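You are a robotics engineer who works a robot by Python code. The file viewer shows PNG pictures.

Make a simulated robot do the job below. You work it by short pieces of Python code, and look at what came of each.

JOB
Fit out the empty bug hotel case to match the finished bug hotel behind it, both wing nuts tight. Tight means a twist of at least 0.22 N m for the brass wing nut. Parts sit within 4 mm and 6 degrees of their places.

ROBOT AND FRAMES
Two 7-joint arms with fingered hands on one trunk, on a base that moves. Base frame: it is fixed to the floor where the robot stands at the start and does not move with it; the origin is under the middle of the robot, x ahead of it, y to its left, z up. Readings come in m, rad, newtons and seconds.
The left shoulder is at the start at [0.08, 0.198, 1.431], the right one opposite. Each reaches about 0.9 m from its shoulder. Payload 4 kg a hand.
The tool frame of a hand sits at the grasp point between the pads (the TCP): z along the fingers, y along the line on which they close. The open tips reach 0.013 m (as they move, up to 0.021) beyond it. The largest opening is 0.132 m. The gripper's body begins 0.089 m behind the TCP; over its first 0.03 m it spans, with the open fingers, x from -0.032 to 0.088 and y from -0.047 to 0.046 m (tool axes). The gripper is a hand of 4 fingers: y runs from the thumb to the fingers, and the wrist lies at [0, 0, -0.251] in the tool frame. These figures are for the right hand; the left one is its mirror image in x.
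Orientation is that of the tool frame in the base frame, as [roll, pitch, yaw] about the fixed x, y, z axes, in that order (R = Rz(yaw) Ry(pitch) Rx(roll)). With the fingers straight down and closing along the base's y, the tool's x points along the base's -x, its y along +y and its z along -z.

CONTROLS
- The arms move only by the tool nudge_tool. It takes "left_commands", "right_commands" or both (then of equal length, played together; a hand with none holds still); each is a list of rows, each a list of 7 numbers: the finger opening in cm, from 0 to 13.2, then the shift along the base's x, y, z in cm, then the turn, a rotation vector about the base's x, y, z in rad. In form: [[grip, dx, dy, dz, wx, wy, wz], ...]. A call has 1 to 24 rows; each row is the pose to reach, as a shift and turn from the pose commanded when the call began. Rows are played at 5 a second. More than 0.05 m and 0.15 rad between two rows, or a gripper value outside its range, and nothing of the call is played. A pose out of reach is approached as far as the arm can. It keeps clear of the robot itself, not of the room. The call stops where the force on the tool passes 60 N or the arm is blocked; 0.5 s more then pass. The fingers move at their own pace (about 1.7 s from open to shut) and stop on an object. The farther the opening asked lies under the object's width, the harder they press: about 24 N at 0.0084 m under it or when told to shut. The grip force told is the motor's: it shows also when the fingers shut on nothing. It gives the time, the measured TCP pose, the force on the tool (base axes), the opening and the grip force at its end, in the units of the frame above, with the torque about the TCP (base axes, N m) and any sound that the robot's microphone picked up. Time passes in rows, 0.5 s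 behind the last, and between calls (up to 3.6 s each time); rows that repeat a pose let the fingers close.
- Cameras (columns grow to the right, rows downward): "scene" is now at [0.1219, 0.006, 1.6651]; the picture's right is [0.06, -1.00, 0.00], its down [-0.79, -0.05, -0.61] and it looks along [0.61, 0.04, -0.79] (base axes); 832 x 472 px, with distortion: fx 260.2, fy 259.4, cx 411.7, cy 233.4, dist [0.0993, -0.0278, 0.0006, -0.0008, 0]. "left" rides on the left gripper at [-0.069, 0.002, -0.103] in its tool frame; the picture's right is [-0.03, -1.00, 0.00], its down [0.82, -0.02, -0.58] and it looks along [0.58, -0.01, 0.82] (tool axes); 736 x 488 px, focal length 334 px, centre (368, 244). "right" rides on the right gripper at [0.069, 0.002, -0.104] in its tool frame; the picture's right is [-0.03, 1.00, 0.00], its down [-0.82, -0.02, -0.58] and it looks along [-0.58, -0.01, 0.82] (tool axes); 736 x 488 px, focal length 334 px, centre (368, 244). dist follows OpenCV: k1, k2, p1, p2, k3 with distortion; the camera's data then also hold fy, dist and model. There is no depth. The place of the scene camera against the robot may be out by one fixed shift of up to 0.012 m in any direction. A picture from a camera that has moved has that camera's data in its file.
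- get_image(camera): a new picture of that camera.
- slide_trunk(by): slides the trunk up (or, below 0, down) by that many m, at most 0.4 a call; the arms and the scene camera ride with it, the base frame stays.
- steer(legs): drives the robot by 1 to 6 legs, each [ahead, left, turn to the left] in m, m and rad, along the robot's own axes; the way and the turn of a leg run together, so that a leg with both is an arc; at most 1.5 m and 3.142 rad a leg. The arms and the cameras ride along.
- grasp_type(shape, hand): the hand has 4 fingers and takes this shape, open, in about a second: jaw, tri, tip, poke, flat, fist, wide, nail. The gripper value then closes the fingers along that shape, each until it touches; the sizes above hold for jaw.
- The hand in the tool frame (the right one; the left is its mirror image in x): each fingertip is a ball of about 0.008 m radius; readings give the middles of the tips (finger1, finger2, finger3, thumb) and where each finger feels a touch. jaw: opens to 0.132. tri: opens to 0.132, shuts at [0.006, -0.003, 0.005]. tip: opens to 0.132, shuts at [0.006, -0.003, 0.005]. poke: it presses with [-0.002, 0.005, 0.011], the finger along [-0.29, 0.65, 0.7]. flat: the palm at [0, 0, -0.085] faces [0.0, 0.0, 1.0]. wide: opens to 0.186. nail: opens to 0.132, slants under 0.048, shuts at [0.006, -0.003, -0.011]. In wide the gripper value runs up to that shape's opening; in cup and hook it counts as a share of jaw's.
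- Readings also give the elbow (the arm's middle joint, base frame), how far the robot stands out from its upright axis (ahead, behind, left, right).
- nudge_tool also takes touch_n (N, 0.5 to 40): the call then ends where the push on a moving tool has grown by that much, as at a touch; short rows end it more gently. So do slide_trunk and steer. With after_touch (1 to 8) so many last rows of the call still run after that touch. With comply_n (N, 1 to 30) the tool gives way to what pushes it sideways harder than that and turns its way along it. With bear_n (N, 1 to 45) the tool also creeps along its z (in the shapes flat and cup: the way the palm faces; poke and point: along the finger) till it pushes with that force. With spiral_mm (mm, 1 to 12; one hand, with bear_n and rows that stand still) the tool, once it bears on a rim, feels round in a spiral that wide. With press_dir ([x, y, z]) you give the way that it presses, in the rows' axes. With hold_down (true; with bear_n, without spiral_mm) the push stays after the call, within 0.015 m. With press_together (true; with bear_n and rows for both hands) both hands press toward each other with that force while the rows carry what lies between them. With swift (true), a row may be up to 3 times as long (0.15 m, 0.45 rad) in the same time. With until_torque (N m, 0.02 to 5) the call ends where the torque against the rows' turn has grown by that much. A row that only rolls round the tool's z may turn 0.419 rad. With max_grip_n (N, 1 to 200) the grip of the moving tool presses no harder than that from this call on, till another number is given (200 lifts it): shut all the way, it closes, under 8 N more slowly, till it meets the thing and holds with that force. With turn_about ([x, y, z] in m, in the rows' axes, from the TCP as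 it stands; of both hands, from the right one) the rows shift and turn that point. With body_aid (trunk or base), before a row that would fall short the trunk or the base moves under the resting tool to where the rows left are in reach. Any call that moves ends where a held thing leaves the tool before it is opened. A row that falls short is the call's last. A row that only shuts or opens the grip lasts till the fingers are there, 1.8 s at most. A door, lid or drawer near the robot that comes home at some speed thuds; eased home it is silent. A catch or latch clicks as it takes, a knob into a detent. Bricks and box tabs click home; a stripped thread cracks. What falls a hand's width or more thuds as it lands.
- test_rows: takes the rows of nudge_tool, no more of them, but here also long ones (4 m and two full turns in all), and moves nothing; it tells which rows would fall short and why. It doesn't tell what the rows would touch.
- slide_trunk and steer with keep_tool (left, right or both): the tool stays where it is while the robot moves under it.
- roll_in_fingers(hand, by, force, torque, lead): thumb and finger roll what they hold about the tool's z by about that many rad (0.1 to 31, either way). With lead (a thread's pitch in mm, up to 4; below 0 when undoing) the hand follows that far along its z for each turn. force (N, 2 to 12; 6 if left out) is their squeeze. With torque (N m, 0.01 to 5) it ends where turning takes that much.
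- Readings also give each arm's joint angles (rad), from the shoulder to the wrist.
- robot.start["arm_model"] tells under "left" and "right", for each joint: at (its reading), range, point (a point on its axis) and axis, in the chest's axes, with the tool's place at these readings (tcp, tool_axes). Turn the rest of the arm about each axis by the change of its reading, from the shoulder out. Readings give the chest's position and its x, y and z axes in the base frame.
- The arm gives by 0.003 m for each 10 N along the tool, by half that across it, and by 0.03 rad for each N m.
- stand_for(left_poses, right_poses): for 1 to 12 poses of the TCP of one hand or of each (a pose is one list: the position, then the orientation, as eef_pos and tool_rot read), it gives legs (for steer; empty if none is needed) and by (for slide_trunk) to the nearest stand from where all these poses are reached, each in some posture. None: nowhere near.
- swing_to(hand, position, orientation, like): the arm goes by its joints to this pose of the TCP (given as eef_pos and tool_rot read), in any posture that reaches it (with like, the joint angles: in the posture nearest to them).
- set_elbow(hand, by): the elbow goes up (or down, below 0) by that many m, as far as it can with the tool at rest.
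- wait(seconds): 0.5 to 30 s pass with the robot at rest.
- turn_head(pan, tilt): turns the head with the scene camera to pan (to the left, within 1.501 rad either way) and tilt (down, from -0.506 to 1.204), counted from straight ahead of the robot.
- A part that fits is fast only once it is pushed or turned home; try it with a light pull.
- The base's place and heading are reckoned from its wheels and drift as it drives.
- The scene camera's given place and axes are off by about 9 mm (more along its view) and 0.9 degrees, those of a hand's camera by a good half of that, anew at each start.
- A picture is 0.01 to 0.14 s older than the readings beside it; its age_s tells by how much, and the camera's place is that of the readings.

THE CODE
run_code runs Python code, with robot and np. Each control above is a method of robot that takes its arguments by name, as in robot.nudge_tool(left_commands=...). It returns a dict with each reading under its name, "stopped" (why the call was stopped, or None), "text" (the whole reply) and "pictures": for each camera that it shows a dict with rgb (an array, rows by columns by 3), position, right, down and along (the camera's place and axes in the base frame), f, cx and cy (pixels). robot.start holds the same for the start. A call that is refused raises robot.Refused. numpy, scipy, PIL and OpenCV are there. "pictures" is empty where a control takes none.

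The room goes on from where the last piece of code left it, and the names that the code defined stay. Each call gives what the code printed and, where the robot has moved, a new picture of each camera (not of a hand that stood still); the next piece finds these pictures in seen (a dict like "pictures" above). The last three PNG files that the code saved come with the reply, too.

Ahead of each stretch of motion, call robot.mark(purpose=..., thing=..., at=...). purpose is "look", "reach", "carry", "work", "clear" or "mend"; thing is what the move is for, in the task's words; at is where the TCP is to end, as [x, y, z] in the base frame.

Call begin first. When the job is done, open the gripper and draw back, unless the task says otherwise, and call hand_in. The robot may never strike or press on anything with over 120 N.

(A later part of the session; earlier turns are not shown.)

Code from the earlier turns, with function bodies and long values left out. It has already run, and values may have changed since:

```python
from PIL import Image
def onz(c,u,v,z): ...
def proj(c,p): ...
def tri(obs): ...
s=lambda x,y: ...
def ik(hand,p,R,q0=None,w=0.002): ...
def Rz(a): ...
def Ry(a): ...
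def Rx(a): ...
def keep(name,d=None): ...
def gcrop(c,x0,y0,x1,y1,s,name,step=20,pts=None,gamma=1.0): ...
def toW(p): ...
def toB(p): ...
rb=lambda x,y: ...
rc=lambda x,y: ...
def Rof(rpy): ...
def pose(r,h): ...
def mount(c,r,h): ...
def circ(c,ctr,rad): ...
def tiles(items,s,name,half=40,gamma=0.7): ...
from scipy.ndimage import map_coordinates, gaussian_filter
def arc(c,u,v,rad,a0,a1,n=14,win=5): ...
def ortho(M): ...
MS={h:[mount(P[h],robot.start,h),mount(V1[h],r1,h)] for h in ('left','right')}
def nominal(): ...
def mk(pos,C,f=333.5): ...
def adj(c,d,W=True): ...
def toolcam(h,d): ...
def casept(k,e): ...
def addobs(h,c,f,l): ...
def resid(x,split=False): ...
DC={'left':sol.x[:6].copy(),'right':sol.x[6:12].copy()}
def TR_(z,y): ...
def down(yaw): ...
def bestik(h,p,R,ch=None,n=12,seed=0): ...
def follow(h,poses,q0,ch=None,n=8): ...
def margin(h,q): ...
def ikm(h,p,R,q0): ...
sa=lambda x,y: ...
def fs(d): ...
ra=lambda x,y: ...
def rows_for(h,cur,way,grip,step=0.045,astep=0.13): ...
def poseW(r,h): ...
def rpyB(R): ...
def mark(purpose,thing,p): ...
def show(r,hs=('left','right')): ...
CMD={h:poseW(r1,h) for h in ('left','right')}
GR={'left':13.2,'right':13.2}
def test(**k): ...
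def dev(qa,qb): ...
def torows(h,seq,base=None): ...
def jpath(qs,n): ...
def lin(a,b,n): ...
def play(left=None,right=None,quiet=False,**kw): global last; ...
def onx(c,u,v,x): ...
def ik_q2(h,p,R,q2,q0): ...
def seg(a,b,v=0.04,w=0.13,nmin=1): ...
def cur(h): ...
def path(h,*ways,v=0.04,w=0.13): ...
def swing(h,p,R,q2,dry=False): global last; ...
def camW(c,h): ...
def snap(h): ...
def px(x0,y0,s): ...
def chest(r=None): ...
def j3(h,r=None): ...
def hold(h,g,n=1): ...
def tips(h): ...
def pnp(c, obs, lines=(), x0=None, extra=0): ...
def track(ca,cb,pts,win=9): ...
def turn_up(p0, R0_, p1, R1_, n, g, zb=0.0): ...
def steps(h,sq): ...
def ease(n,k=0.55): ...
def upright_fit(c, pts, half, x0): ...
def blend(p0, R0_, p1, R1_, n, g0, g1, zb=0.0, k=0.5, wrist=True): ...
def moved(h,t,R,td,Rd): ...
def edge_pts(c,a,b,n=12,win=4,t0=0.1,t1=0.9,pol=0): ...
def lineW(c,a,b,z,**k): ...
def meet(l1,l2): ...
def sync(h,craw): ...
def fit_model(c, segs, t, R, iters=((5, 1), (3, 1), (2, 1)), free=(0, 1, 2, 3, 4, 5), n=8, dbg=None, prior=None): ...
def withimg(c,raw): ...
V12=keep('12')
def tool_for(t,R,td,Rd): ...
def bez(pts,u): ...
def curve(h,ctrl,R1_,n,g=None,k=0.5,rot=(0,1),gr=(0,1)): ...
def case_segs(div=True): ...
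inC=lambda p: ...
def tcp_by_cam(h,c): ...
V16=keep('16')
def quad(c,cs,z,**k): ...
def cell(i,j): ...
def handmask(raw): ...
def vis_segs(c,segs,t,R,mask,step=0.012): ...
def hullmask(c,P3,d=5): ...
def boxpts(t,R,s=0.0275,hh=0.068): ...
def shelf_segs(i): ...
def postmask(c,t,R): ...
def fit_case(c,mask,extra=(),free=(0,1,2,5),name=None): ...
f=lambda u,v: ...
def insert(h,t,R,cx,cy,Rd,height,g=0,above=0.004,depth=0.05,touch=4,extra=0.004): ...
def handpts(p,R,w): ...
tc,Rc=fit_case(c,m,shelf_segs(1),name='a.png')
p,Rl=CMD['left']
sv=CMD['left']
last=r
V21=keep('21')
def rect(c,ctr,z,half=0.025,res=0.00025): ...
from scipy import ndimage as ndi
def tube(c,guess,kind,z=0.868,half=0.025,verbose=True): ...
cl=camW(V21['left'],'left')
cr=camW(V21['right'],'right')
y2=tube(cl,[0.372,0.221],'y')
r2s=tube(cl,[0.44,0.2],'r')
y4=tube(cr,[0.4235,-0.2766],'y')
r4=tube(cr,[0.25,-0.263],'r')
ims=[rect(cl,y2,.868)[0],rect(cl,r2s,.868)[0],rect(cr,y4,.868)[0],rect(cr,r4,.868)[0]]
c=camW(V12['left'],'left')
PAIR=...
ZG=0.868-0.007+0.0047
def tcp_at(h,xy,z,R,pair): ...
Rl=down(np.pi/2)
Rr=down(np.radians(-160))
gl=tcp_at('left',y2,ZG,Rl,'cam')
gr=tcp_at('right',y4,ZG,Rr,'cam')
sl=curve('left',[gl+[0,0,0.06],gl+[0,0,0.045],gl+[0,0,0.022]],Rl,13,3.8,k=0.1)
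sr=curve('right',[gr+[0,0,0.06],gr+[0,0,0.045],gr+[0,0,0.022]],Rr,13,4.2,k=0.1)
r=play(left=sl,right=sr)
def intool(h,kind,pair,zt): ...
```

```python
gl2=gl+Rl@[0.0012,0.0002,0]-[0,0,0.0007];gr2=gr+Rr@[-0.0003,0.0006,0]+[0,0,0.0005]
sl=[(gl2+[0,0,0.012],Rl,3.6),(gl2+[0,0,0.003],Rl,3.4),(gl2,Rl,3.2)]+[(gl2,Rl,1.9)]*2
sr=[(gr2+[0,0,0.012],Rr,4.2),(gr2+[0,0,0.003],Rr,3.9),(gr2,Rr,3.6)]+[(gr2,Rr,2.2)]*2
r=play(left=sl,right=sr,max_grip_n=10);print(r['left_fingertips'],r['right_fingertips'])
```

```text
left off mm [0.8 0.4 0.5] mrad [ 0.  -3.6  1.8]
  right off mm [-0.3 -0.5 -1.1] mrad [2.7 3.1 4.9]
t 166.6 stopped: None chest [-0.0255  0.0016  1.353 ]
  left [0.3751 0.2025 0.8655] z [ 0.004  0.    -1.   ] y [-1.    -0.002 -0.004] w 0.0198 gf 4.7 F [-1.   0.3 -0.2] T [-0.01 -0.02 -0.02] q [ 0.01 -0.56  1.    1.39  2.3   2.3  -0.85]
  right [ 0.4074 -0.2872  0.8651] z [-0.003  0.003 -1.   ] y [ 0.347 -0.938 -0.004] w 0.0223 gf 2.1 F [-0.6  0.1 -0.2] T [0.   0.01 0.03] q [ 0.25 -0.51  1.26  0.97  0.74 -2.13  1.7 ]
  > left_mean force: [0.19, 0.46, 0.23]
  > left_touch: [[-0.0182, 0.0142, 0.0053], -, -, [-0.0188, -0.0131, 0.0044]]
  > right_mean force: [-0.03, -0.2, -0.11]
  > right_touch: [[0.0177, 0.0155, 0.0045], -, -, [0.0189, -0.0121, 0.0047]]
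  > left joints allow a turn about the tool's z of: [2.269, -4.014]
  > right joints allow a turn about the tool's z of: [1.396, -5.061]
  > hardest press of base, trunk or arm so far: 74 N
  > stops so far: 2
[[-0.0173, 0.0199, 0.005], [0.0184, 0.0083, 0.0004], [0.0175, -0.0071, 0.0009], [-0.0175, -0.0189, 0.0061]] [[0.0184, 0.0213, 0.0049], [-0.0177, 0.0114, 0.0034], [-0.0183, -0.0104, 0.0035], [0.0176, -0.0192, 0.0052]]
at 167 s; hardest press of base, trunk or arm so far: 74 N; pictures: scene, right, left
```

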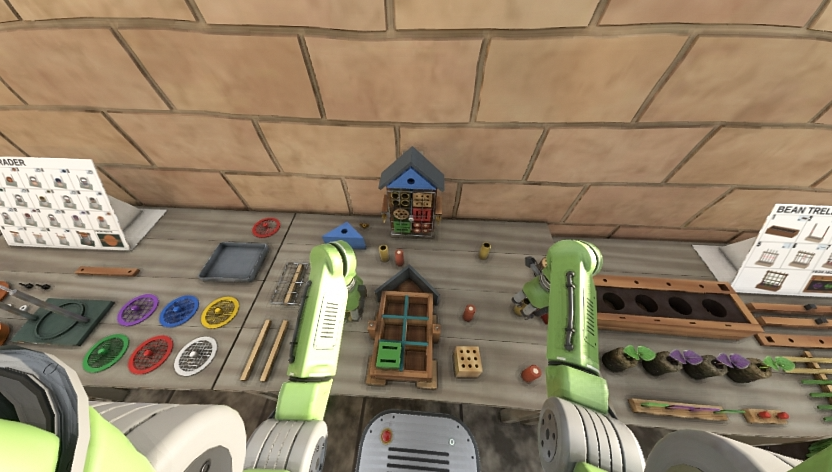

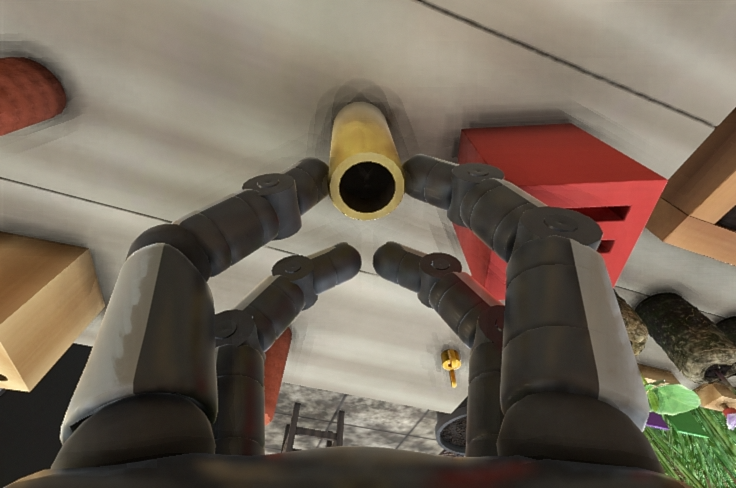

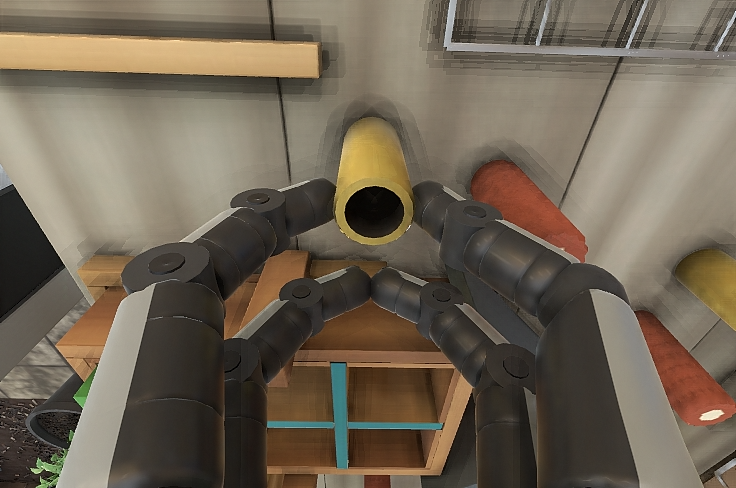

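```python
SP=0.0147
def spot(i,j,a,b): return np.array([0.066*i+SP*a,0.033*j+SP*b])
def hover_for(h,s_,R,pair,gap=0.010):
    return tcp_at(h,tc+Rc@np.r_[s_,0],tc[2]+gap+0.068-0.0023,R,pair)
T1=spot(1,1,1,1);Rl2=Rc@down(np.pi/2);hl=hover_for('left',T1,Rl2,'cam')
p=CMD['left'][0];sl=hold('left',1.9,1)+curve('left',[p+[0,0,0.06],p+[0.035,0,0.13],hl+[0,0.02,0.035],hl],Rl2,13,1.9)
p=CMD['right'][0];GR['right']=1.85;sr=hold('right',1.85,1)+curve('right',[p+[0,0,0.06],p+[0.03,0.0,0.10],p+[0.045,0.06,0.10]],down(np.radians(-110)),13,1.85,rot=(0.3,1))
print(steps('left',sl),steps('right',sr),np.array([s_[0] for s_ in sl[::2]]).T)
mark('carry','bamboo tube',hl-[0,0,0.06]);r=play(left=sl,right=sr);print(j3('left'),j3('right'))
```

```text
(np.float64(2.06), np.float64(0.001)) (np.float64(1.51), np.float64(0.143)) [[0.3742 0.3757 0.3823 0.3946 0.4042 0.407  0.4072]
 [0.2021 0.2019 0.1981 0.1795 0.142  0.108  0.0917]
 [0.865  0.8864 0.9194 0.9534 0.9636 0.9521 0.9386]]
  left off mm [ 1.9 -0.5  0.6] mrad [-2.  -0.6  5.9]
  right off mm [-0.4 -1.1 -0.6] mrad [-1.6  4.4 -1.7]
t 170.1 stopped: None chest [-0.0251  0.0008  1.356 ]
  left [0.409  0.0873 0.9337] z [ 0.001 -0.002 -1.   ] y [-1.    -0.011 -0.001] w 0.0209 gf 5.5 F [ 0.3  0.4 -0.4] T [ 0.    0.   -0.04] q [-0.3  -0.41  1.15  1.22  2.11  2.57 -0.72]
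  right [ 0.4523 -0.2279  0.9656] z [-0.004 -0.002 -1.   ] y [ 0.939 -0.344 -0.004] w 0.0189 gf 4.9 F [ 0.3 -1.4  0.4] T [-0.01 -0.01 -0.03] q [ 0.08 -0.37  1.4   0.9   0.99 -2.51  1.26]
  > left_touch: [[-0.0179, 0.0143, 0.0046], -, -, [-0.0189, -0.0134, 0.0055]]
  > right_touch: [[0.0179, 0.0154, 0.0052], -, -, [0.0195, -0.013, 0.0059]]
  > left joints allow a turn about the tool's z of: [2.443, -3.84]
  > right joints allow a turn about the tool's z of: [1.745, -4.538]
  > hardest press of base, trunk or arm so far: 74 N
  > stops so far: 2
[ 0.015   0.2171 -0.1539] [ 0.0181 -0.1933 -0.1564]
at 170 s; hardest press of base, trunk or arm so far: 74 N; pictures: scene, right, left
```

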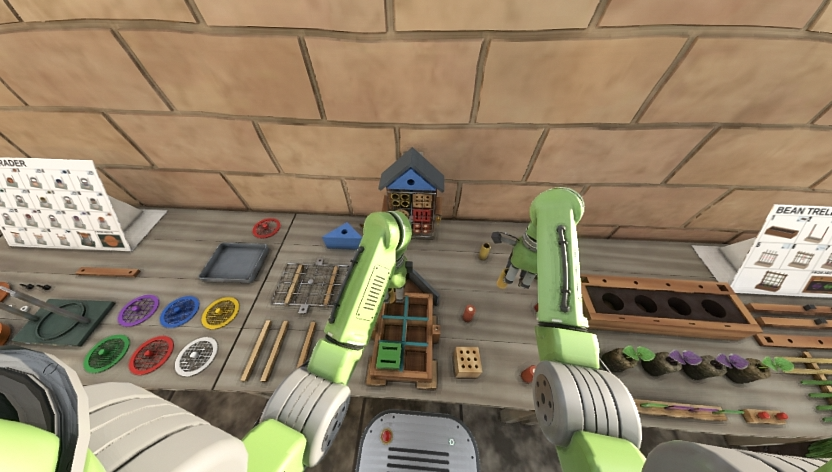

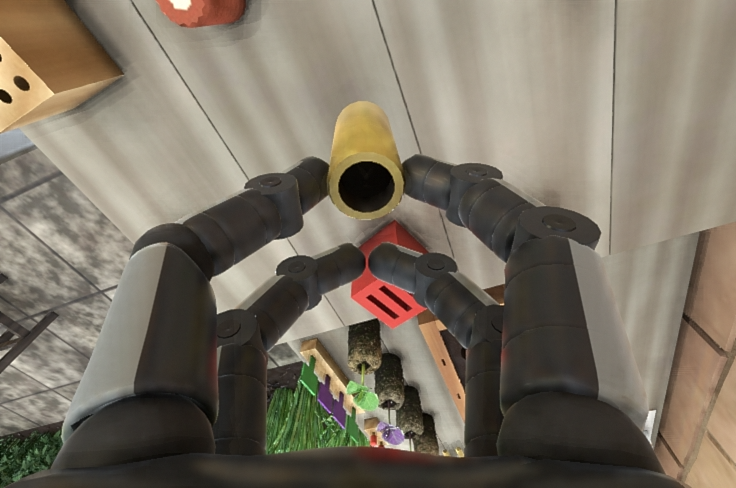

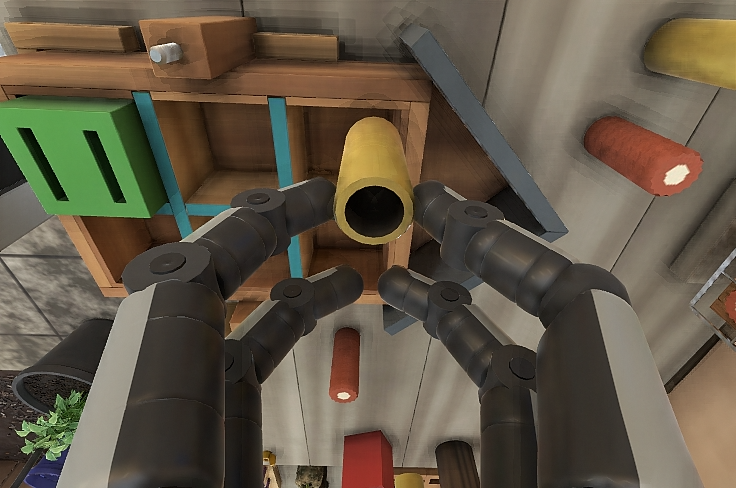

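```python
FILLED={'green':(-1,1)};PLACED=[]
def cyl(t,rad,z0,z1): return [np.r_[t[:2]+rad*np.array([np.cos(a),np.sin(a)]),z] for a in np.linspace(0,6.28,12) for z in (z0,z1)]
def filled_mask(c):
    m=np.zeros((488,736),bool)
    for i,j in FILLED.values(): m|=hullmask(c,boxpts(cell(i,j)+[0,0,.018],Rc,hh=.02),3)
    for s_ in PLACED: m|=hullmask(c,cyl(tc+Rc@np.r_[s_,0],.0135,tc[2],tc[2]+.018),3)
    return m
ALLSH=shelf_segs(1)+shelf_segs(-1)
def held_tube(h,kind,pair,raw,zt=-0.0023):
    ct=withimg(toolcam(h,DC[h]),raw);top=tube(ct,PAIR[h][pair],kind,z=zt,half=0.02)
    sg=np.sign(ct['position'][0]);e=top+[sg*0.013,0,0.068];a,b=proj(ct,[e+[0,-.003,0],e+[0,.003,0]])
    pts=edge_pts(ct,a,b,n=5,win=6);dx=np.median([onz(ct,*p,e[2])[0] for p in pts])-e[0]
    print('  bottom lean along tool x: %.1f mm'%(dx*1000));return top,dx
def aim_tube(h,kind,pair,s_,raw,lean=False,name=None):
    global tc,Rc
    top,dx=held_tube(h,kind,pair,raw);c=camW(raw,h);pt,Rt=tcp_by_cam(h,c);t=pt+Rt@top;b=pt+Rt@(top+[dx if lean else 0,0,.068])
    tc,Rc=fit_case(c,handmask(c)|hullmask(c,cyl(t,.0135,t[2],b[2]))|filled_mask(c),ALLSH,name=name)
    d=tc+Rc@np.r_[s_,0]-b;print('  to go (mm)',(d*1000).round(1));return d
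def lower_tube(h,d,stop=None):
    p0,R=CMD[h];g=GR[h];p=p0+d+[0,0,0.003]
    if stop is None:
        sq=[(np.r_[p[:2],(p[2]+p0[2])/2],R,g),(p,R,g)];sq+=lin(sq[-1],(p-[0,0,0.047],R,g),6);sq+=lin(sq[-1],(p-[0,0,0.0565],R,g),3)
    else:
        sq=[(np.r_[p[:2],(p[2]+p0[2])/2],R,g),(p,R,g)];sq+=lin(sq[-1],(p-[0,0,0.053-stop],R,g),6)
    r=play(**{h:sq},touch_n=2.5);CMD[h]=(CMD[h][0],R);print('  under the rim by %.1f mm'%(1000*(p[2]-0.003-poseW(r,h)[0][2])))
V22=keep('22')
d=aim_tube('left','y','cam',T1,V22['left'],name='a.png')
if np.linalg.norm(d[:2])<0.005: lower_tube('left',d)
```

```text
tube [-0.0182  0.0003 -0.0023] blob d 0.0196
  bottom lean along tool x: -0.2 mm
  fit: 105/114 inliers, rms 0.26, shift mm [-0.5 -0.3 -0.2] deg [ 0.    0.   -0.11]
  case [0.3261 0.0574 0.8572] 0.17
  to go (mm) [ -0.4  -0.  -11.5]
  left off mm [ 1.5 -1.2  4.5] mrad [-2.  -0.6  5.9]
t 173.6 stopped: stopped in row 11 (left hand): the force on the tool changed by as much as was asked; the commanded pose now lies on the row's line, as far along as the tool got chest [-0.025   0.0008  1.3559]
  left [0.4082 0.0866 0.8726] z [ 0.001 -0.002 -1.   ] y [-1.    -0.011 -0.001] w 0.0203 gf 5.8 F [ 0.4 -0.6  0.2] T [-0.    0.02  0.02] q [-0.3  -0.34  0.91  1.28  2.28  2.34 -0.55]
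  > left_touch: [[-0.0176, 0.0142, 0.0051], -, -, [-0.019, -0.0132, 0.0054]]
  > right_touch: [[0.0169, 0.0147, 0.0046], -, -, [0.0183, -0.0127, 0.0061]]
  > left joints allow a turn about the tool's z of: [2.618, -3.665]
  > hardest press of base, trunk or arm so far: 74 N
  > stops so far: 2
  > stopped in row 11 (left hand): the force on the tool changed by as much as was asked; the commanded pose now lies on the row's line, as far along as the tool got
  under the rim by 49.0 mm
at 174 s; hardest press of base, trunk or arm so far: 74 N; pictures: scene, left, a.png
```

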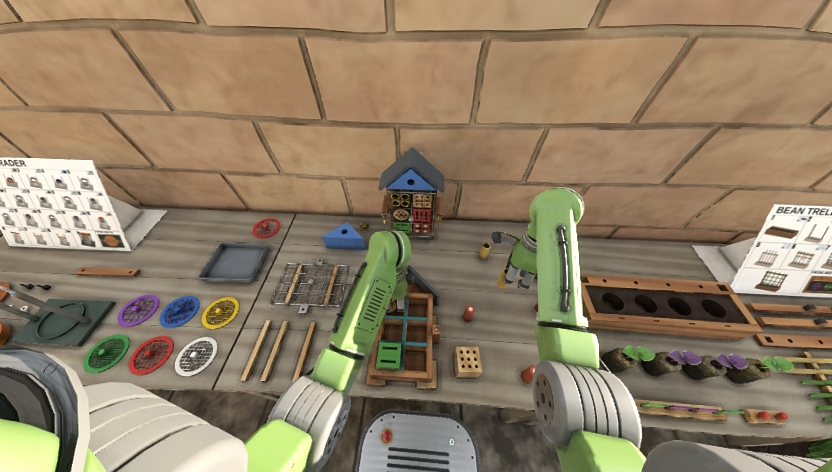

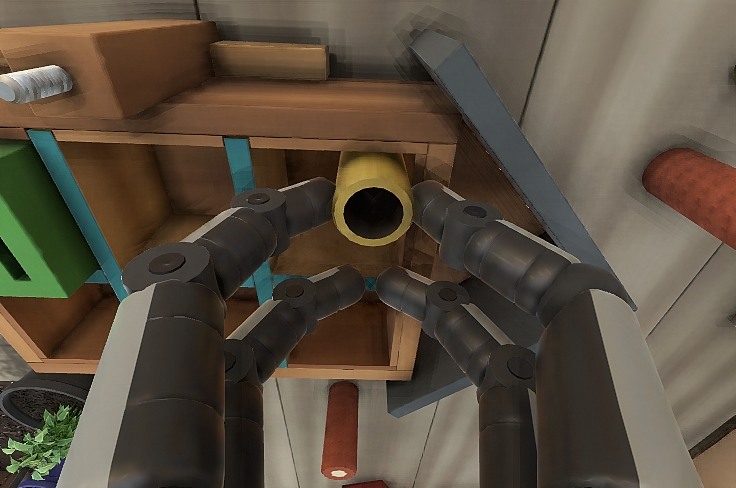

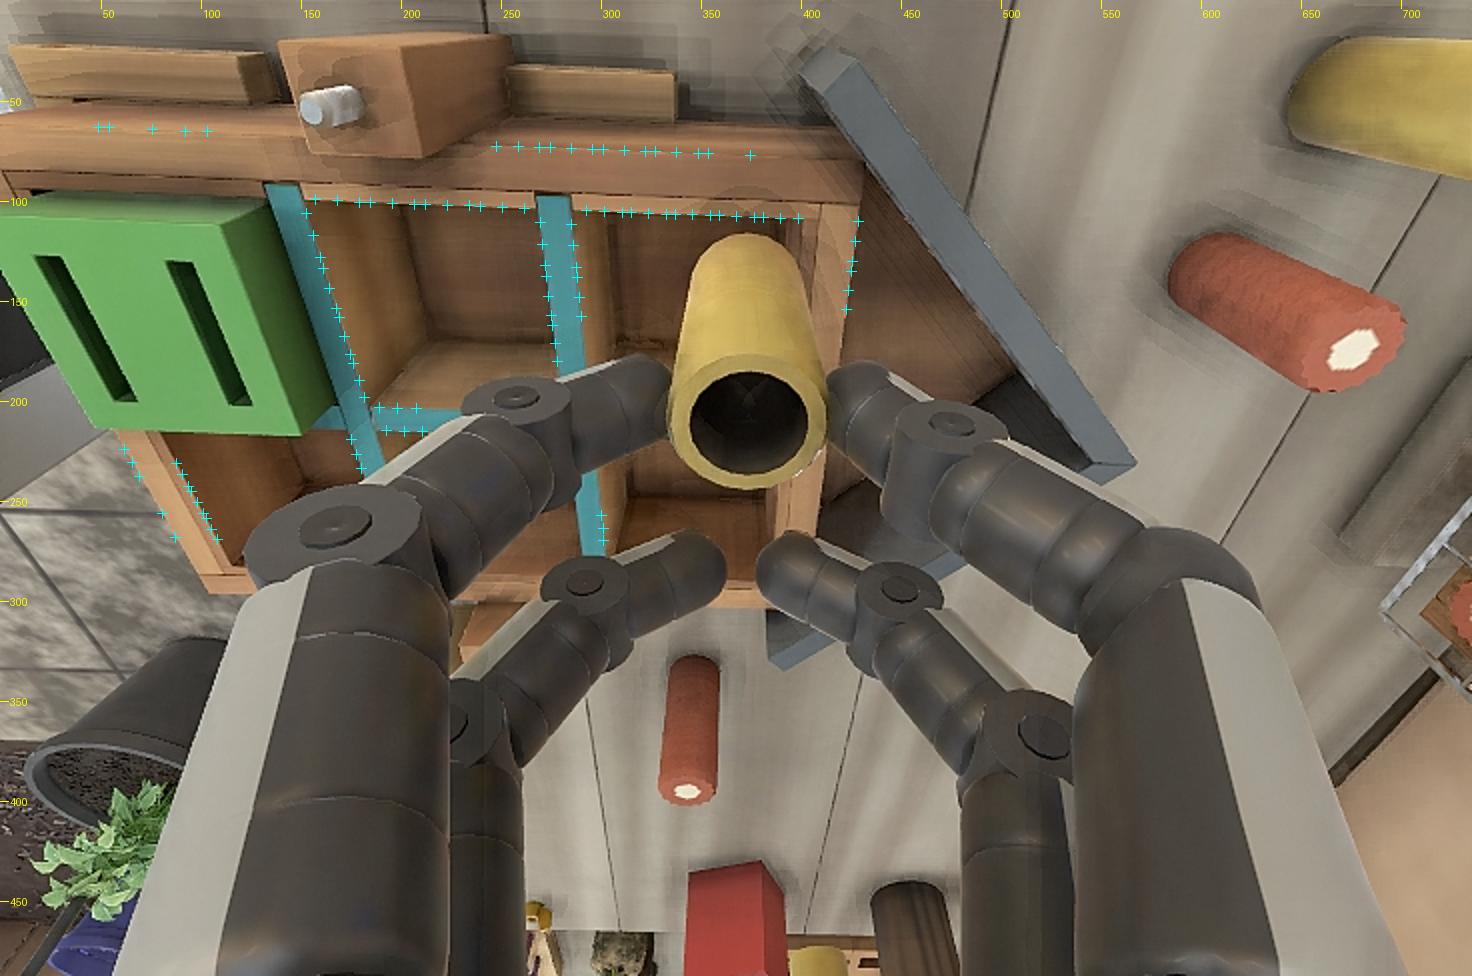

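```python
def release_rows(h,g,up=0.03):
    p,R=CMD[h];return [(p,R,g),(p+[0,0,0.003],R,g),(p+[0,0,0.014],R,g),(p+[0,0,up],R,g)]
def chain(h,first,ctrl,R1_,n,g,**k):
    sv=CMD[h];sg=GR[h];CMD[h]=first[-1][:2];GR[h]=first[-1][2];o=first+curve(h,ctrl,R1_,n,g,**k);CMD[h]=sv;GR[h]=sg;return o
c=camW(V22['left'],'left');r1s=tube(c,[0.57,0.096],'r');PLACED.append(T1)
y1=np.array([0.5862,0.1502,0.868]);Rl=down(np.pi);gl=tcp_at('left',y1,ZG,Rl,'far')
sl=chain('left',release_rows('left',3.2),[CMD['left'][0]+[0.02,0.01,0.075],gl+[-0.03,0,0.08],gl+[0,0,0.028]],Rl,14,3.5,k=0.2)
print(steps('left',sl));test(left=sl);mark('reach','bamboo tube',gl);r=play(left=sl)
```

```text
tube [0.5681 0.0953 0.868 ] blob d 0.0112
(np.float64(1.88), np.float64(0.133))
every row is in reach
left fingertips at the last pose, as now bent (base frame): [[0.882, 0.349, 0.889], [0.914, 0.368, 0.892], [0.908, 0.386, 0.892], [0.871, 0.384, 0.889]]
--
  left off mm [0.6 2.1 0.6] mrad [6.6 3.  2. ]
t 178.5 stopped: None chest [-0.0233  0.001   1.3552]
  left [0.5688 0.1523 0.8943] z [-0.003  0.007 -1.   ] y [ 0.002 -1.    -0.007] w 0.0354 gf 0.0 F [ 0.3 -0.9  0.1] T [-0.01  0.01  0.01] q [-0.09  0.4   0.38  1.03  2.3   2.29  0.83]
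  > right_touch: [[0.0184, 0.0148, 0.0052], -, -, [0.0195, -0.0139, 0.0067]]
  > left joints allow a turn about the tool's z of: [4.014, -2.094]
  > hardest press of base, trunk or arm so far: 74 N
  > stops so far: 2
at 179 s; hardest press of base, trunk or arm so far: 74 N; pictures: scene, left
```

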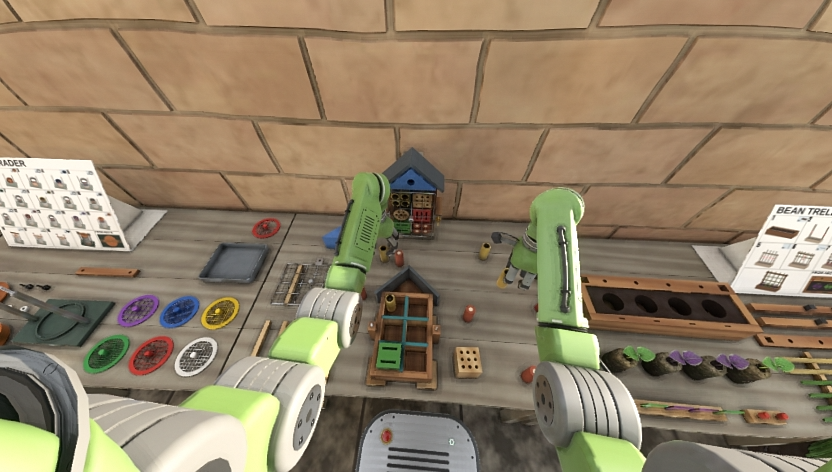

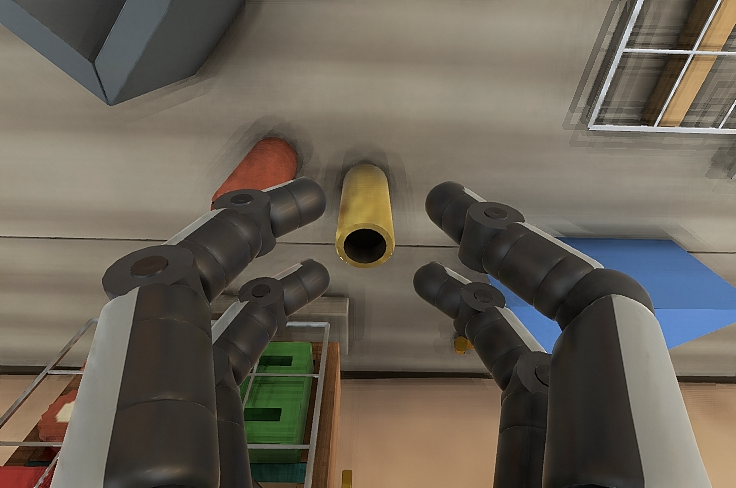

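```python
PAIR['right']['cam']=np.array([0.018,0.0005,0])
def pick_tube(h,kind,pair,raw,depth=0.007,gshut=1.9):
    c=camW(raw,h);pt,Rt=tcp_by_cam(h,c);zt=(poseW(last,h)[0][2]+pt[2])/2-0.868
    off=tube(withimg(toolcam(h,DC[h]),raw),PAIR[h][pair],kind,z=zt,half=0.02)-PAIR[h][pair];print('  offset',(off*1000).round(1))
    assert np.linalg.norm(off[:2])<0.008
    p0,R=CMD[h];g=GR[h];p=p0+R@[off[0],off[1],0]-[0,0,zt+depth-0.0047]
    sq=[(p+[0,0,0.017],R,g),(p+[0,0,0.006],R,g),(p,R,g-0.3)]+[(p,R,gshut)]*2
    r=play(**{h:sq},max_grip_n=10);return r
V23=keep('23')
r=pick_tube('left','y','far',V23['left'])
T3=spot(1,1,-1,1);Rl2=Rc@down(np.pi+np.radians(18));hl=hover_for('left',T3,Rl2,'far',gap=0.026)
p=CMD['left'][0];sl=curve('left',[p+[0,0,0.10],p+[-0.03,0,0.14],hl+[0.04,0.01,0.04],hl],Rl2,14,1.9)
print(steps('left',sl),np.array([s_[0] for s_ in sl[::2]]).T)
if r['left_gripper_force']>3:
    mark('carry','bamboo tube',hl-[0,0,0.076]);r=play(left=sl);print(j3('left'))
```

```text
tube [0.0162 0.0028 0.0262] blob d 0.0196
  offset [-1.8  2.8 26.2]
  left off mm [-2.2  1.2  0.5] mrad [ 6.6  1.  -0. ]
t 180.8 stopped: None chest [-0.0235  0.001   1.3552]
  left [0.5641 0.1486 0.8657] z [-0.001  0.007 -1.   ] y [-0.    -1.    -0.007] w 0.0221 gf 7.6 F [-0.  -0.8 -0.4] T [0.   0.04 0.03] q [-0.1   0.41  0.32  1.02  2.38  2.17  0.91]
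  > left_mean force: [0.04, -0.36, -0.04]
  > left_touch: [-, [0.0194, 0.0136, 0.0047], [0.0182, -0.014, 0.0044], -]
  > right_mean force: [-0.35, -0.17, 0.19]
  > right_touch: [[0.0176, 0.0141, 0.0056], -, -, [0.0183, -0.0143, 0.0064]]
  > left joints allow a turn about the tool's z of: [4.014, -2.094]
  > hardest press of base, trunk or arm so far: 74 N
  > stops so far: 2
(np.float64(3.21), np.float64(0.034)) [[0.5661 0.5623 0.545  0.5007 0.4389 0.3909 0.3668]
 [0.1474 0.147  0.1443 0.1349 0.12   0.1076 0.1013]
 [0.8795 0.9132 0.9525 0.9789 0.9806 0.9678 0.9546]]
  left off mm [-2.3  1.   1.7] mrad [ 4.  -0.8  3.8]
t 184.0 stopped: None chest [-0.025   0.0006  1.3562]
  left [0.3579 0.1006 0.9506] z [ 0.001  0.004 -1.   ] y [ 0.316 -0.949 -0.004] w 0.0203 gf 0.1 F [ 0.4 -0.7  0.4] T [-0.    0.02 -0.02] q [-0.31 -0.55  1.1   1.5   1.84  2.86  0.91]
  > left_touch: [-, [0.0193, 0.0142, 0.005], [0.0187, -0.0143, 0.0055], -]
  > right_touch: [[0.0173, 0.0141, 0.0045], -, -, [0.0187, -0.0136, 0.0058]]
  > left joints allow a turn about the tool's z of: [4.363, -2.094]
  > hardest press of base, trunk or arm so far: 74 N
  > stops so far: 2
[-0.0044  0.224  -0.1433]
at 184 s; hardest press of base, trunk or arm so far: 74 N; pictures: scene, left
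```

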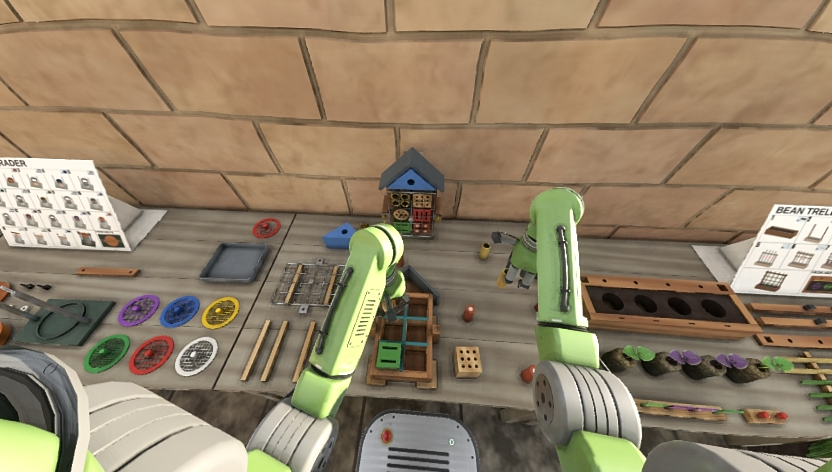

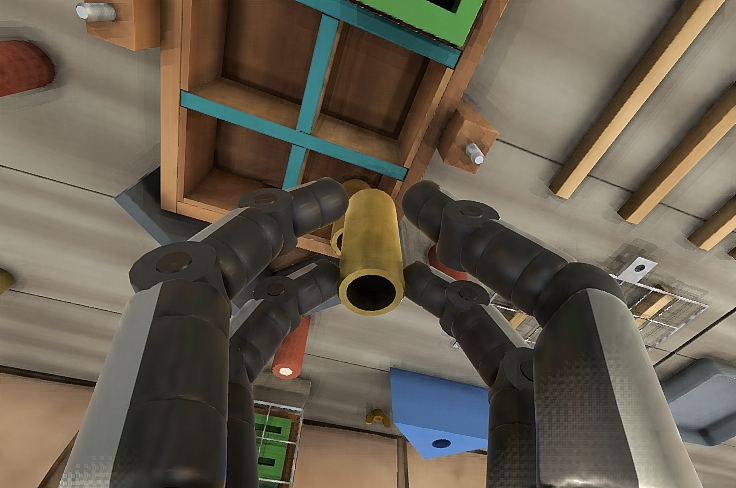

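```python
import inspect
T3=spot(1,1,-1,1);raw=snap('left');d=aim_tube('left','y','far',T3,raw,name='fit.png')
Image.fromarray(raw['rgb']).save('l.png');Image.fromarray(snap('scene')['rgb']).resize((1664,944)).save('s.png')
print(SP,T3,PLACED)
```

```text
tube [ 0.0184  0.0001 -0.0023] blob d 0.0193
  bottom lean along tool x: 0.6 mm
  fit: 140/144 inliers, rms 0.29, shift mm [ 1.3 -0.1 -0.8] deg [ 0.    0.   -0.07]
  case [0.3274 0.0573 0.8563] 0.1
  to go (mm) [  3.2  -0.3 -26.9]
0.0147 [0.0513 0.0477] [array([0.0807, 0.0477])]
at 184 s; hardest press of base, trunk or arm so far: 74 N; pictures: fit.png, l.png, s.png
```

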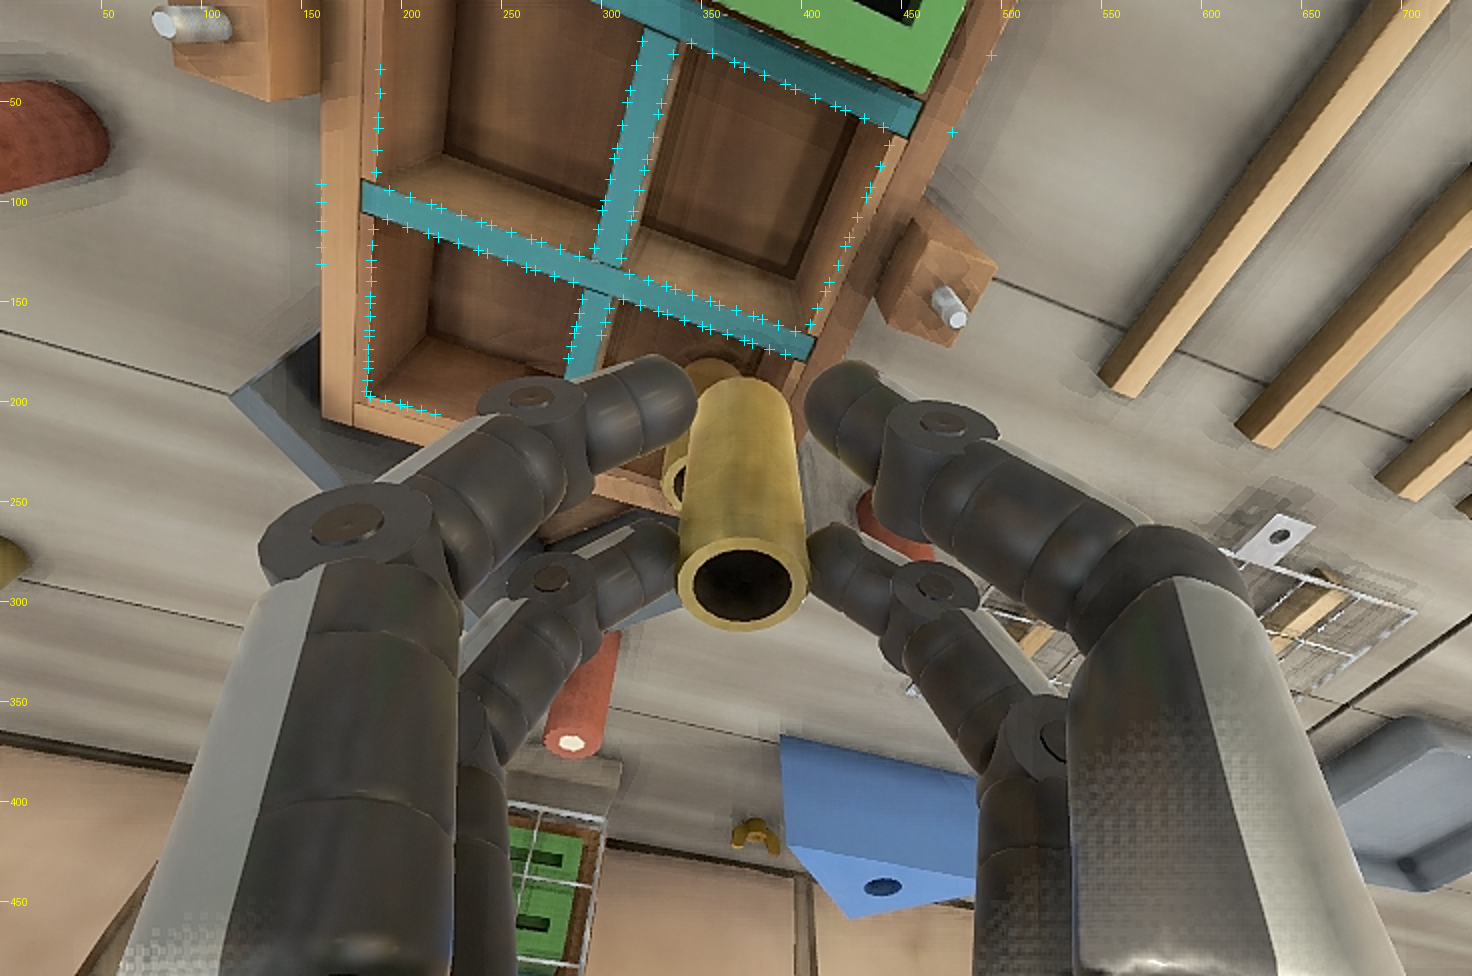

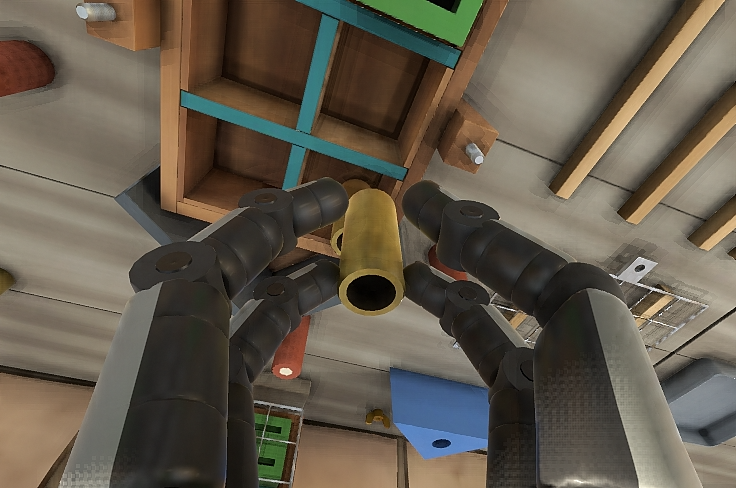

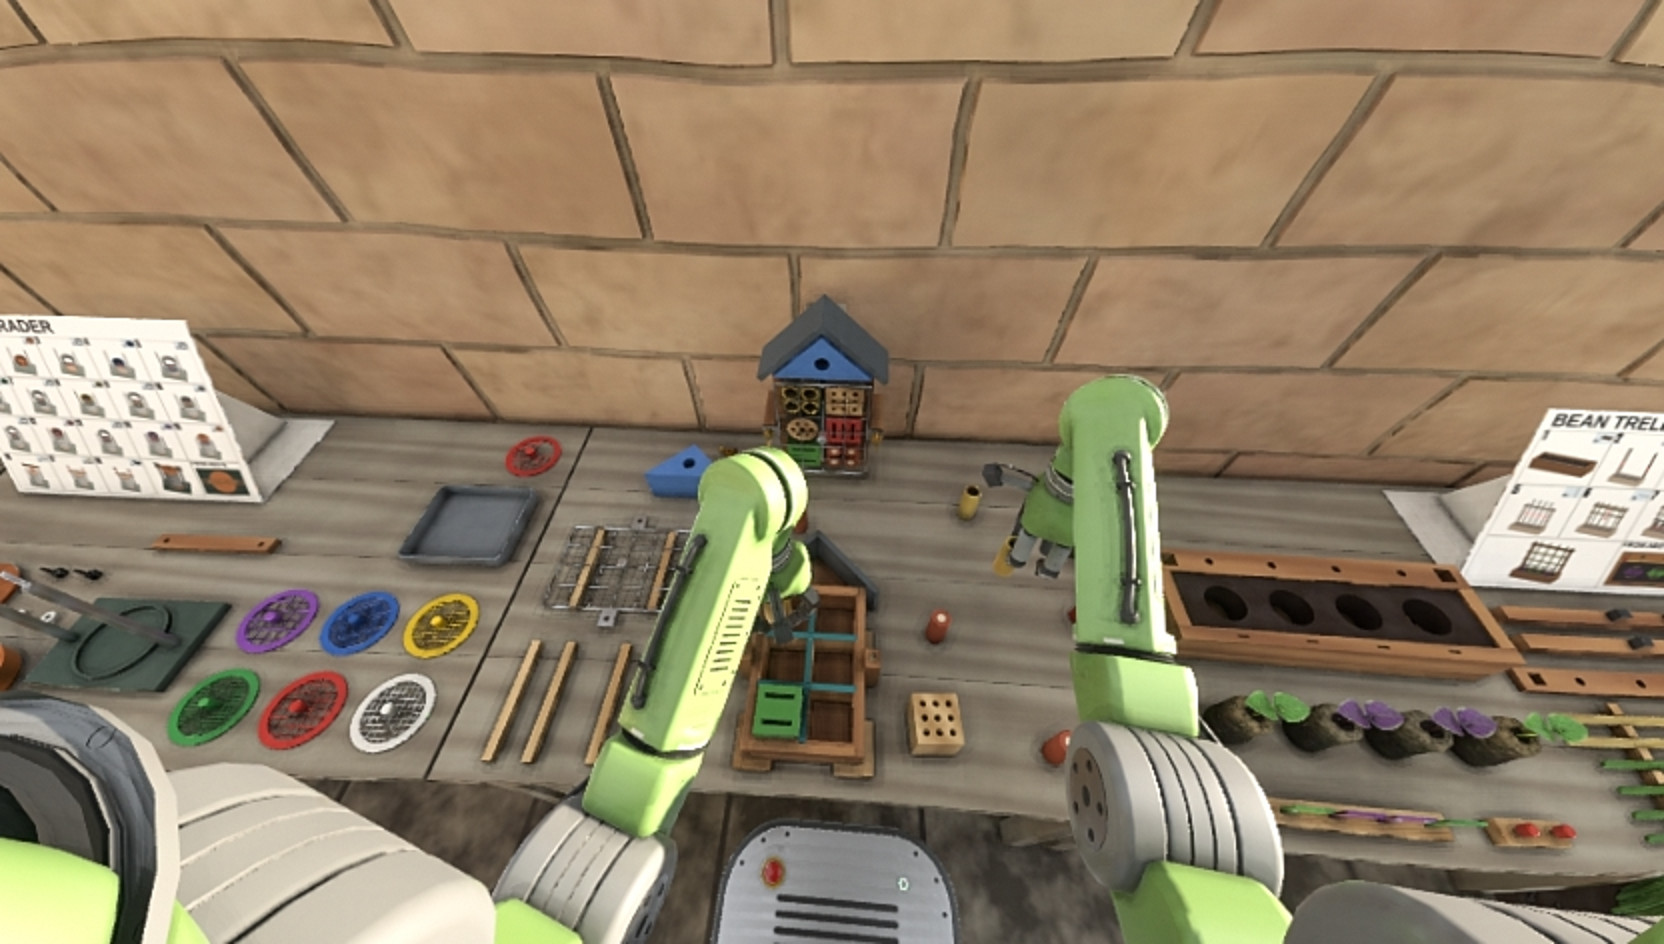

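```python
mark('carry','bamboo tube',CMD['left'][0]+d-[0,0,0.05])
GR['left']=1.9
lower_tube('left',d)
```

```text
left off mm [-1.1  0.9 55. ] mrad [2.5 0.8 3.8]
t 186.1 stopped: stopped in row 4 (left hand): the force on the tool changed by as much as was asked; the commanded pose now lies on the row's line, as far along as the tool got chest [-0.0258  0.0018  1.3581]
  left [0.3622 0.1003 0.9234] z [-0.001  0.002 -1.   ] y [ 0.316 -0.949 -0.003] w 0.0196 gf 0.1 F [ 0.2 -1.2 -0.2] T [0. 0. 0.] q [-0.31 -0.47  0.93  1.56  1.97  2.72  1.03]
  > left_touch: [-, [0.0192, 0.0142, 0.0048], [0.0183, -0.0124, 0.005], -]
  > right_touch: [[0.0177, 0.0138, 0.0045], -, -, [0.0193, -0.0126, 0.0056]]
  > left joints allow a turn about the tool's z of: [4.363, -2.094]
  > hardest press of base, trunk or arm so far: 74 N
  > stops so far: 2
  > stopped in row 4 (left hand): the force on the tool changed by as much as was asked; the commanded pose now lies on the row's line, as far along as the tool got
  under the rim by -1.5 mm
at 186 s; hardest press of base, trunk or arm so far: 74 N; pictures: scene, left
```

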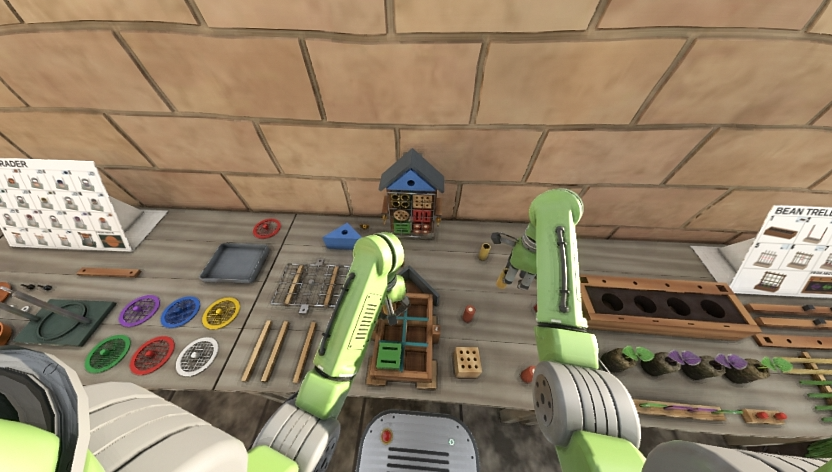

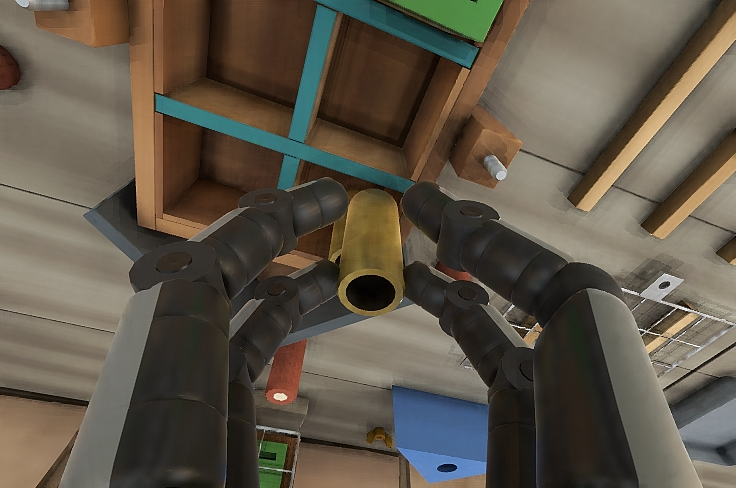

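```python
raw=seen['left'];d=aim_tube('left','y','far',T3,raw)
c=camW(raw,'left');pt,Rt=tcp_by_cam('left',c);print(pt,CMD['left'][0])
cs=[tc+Rc@[0.066+a*.029,0.033+b*.029,0] for a,b in ((-1,-1),(-1,1),(1,1),(1,-1))]
circ=[tc+Rc@np.r_[T3+0.013*np.array([np.cos(a),np.sin(a)]),0] for a in np.linspace(0,6.28,16)]
circ1=[tc+Rc@np.r_[PLACED[0]+0.013*np.array([np.cos(a),np.sin(a)]),0.018] for a in np.linspace(0,6.28,16)]
gcrop(c,290,130,470,330,6,'a.png',pts=list(proj(c,cs+circ+circ1)),gamma=0.7)
gcrop(c,290,130,470,330,6,'b.png',gamma=0.7)
```

```text
tube [ 0.0184  0.0003 -0.0023] blob d 0.0193
  bottom lean along tool x: 0.6 mm
  fit: 129/132 inliers, rms 0.29, shift mm [-0.3  1.5  0.9] deg [0.   0.   0.07]
  case [0.3271 0.0588 0.8572] 0.18
  to go (mm) [-0.7 -0.1 -0.7]
[0.3614 0.1011 0.9236] [0.3622 0.1003 0.9234]
at 186 s; hardest press of base, trunk or arm so far: 74 N; pictures: a.png, b.png
```

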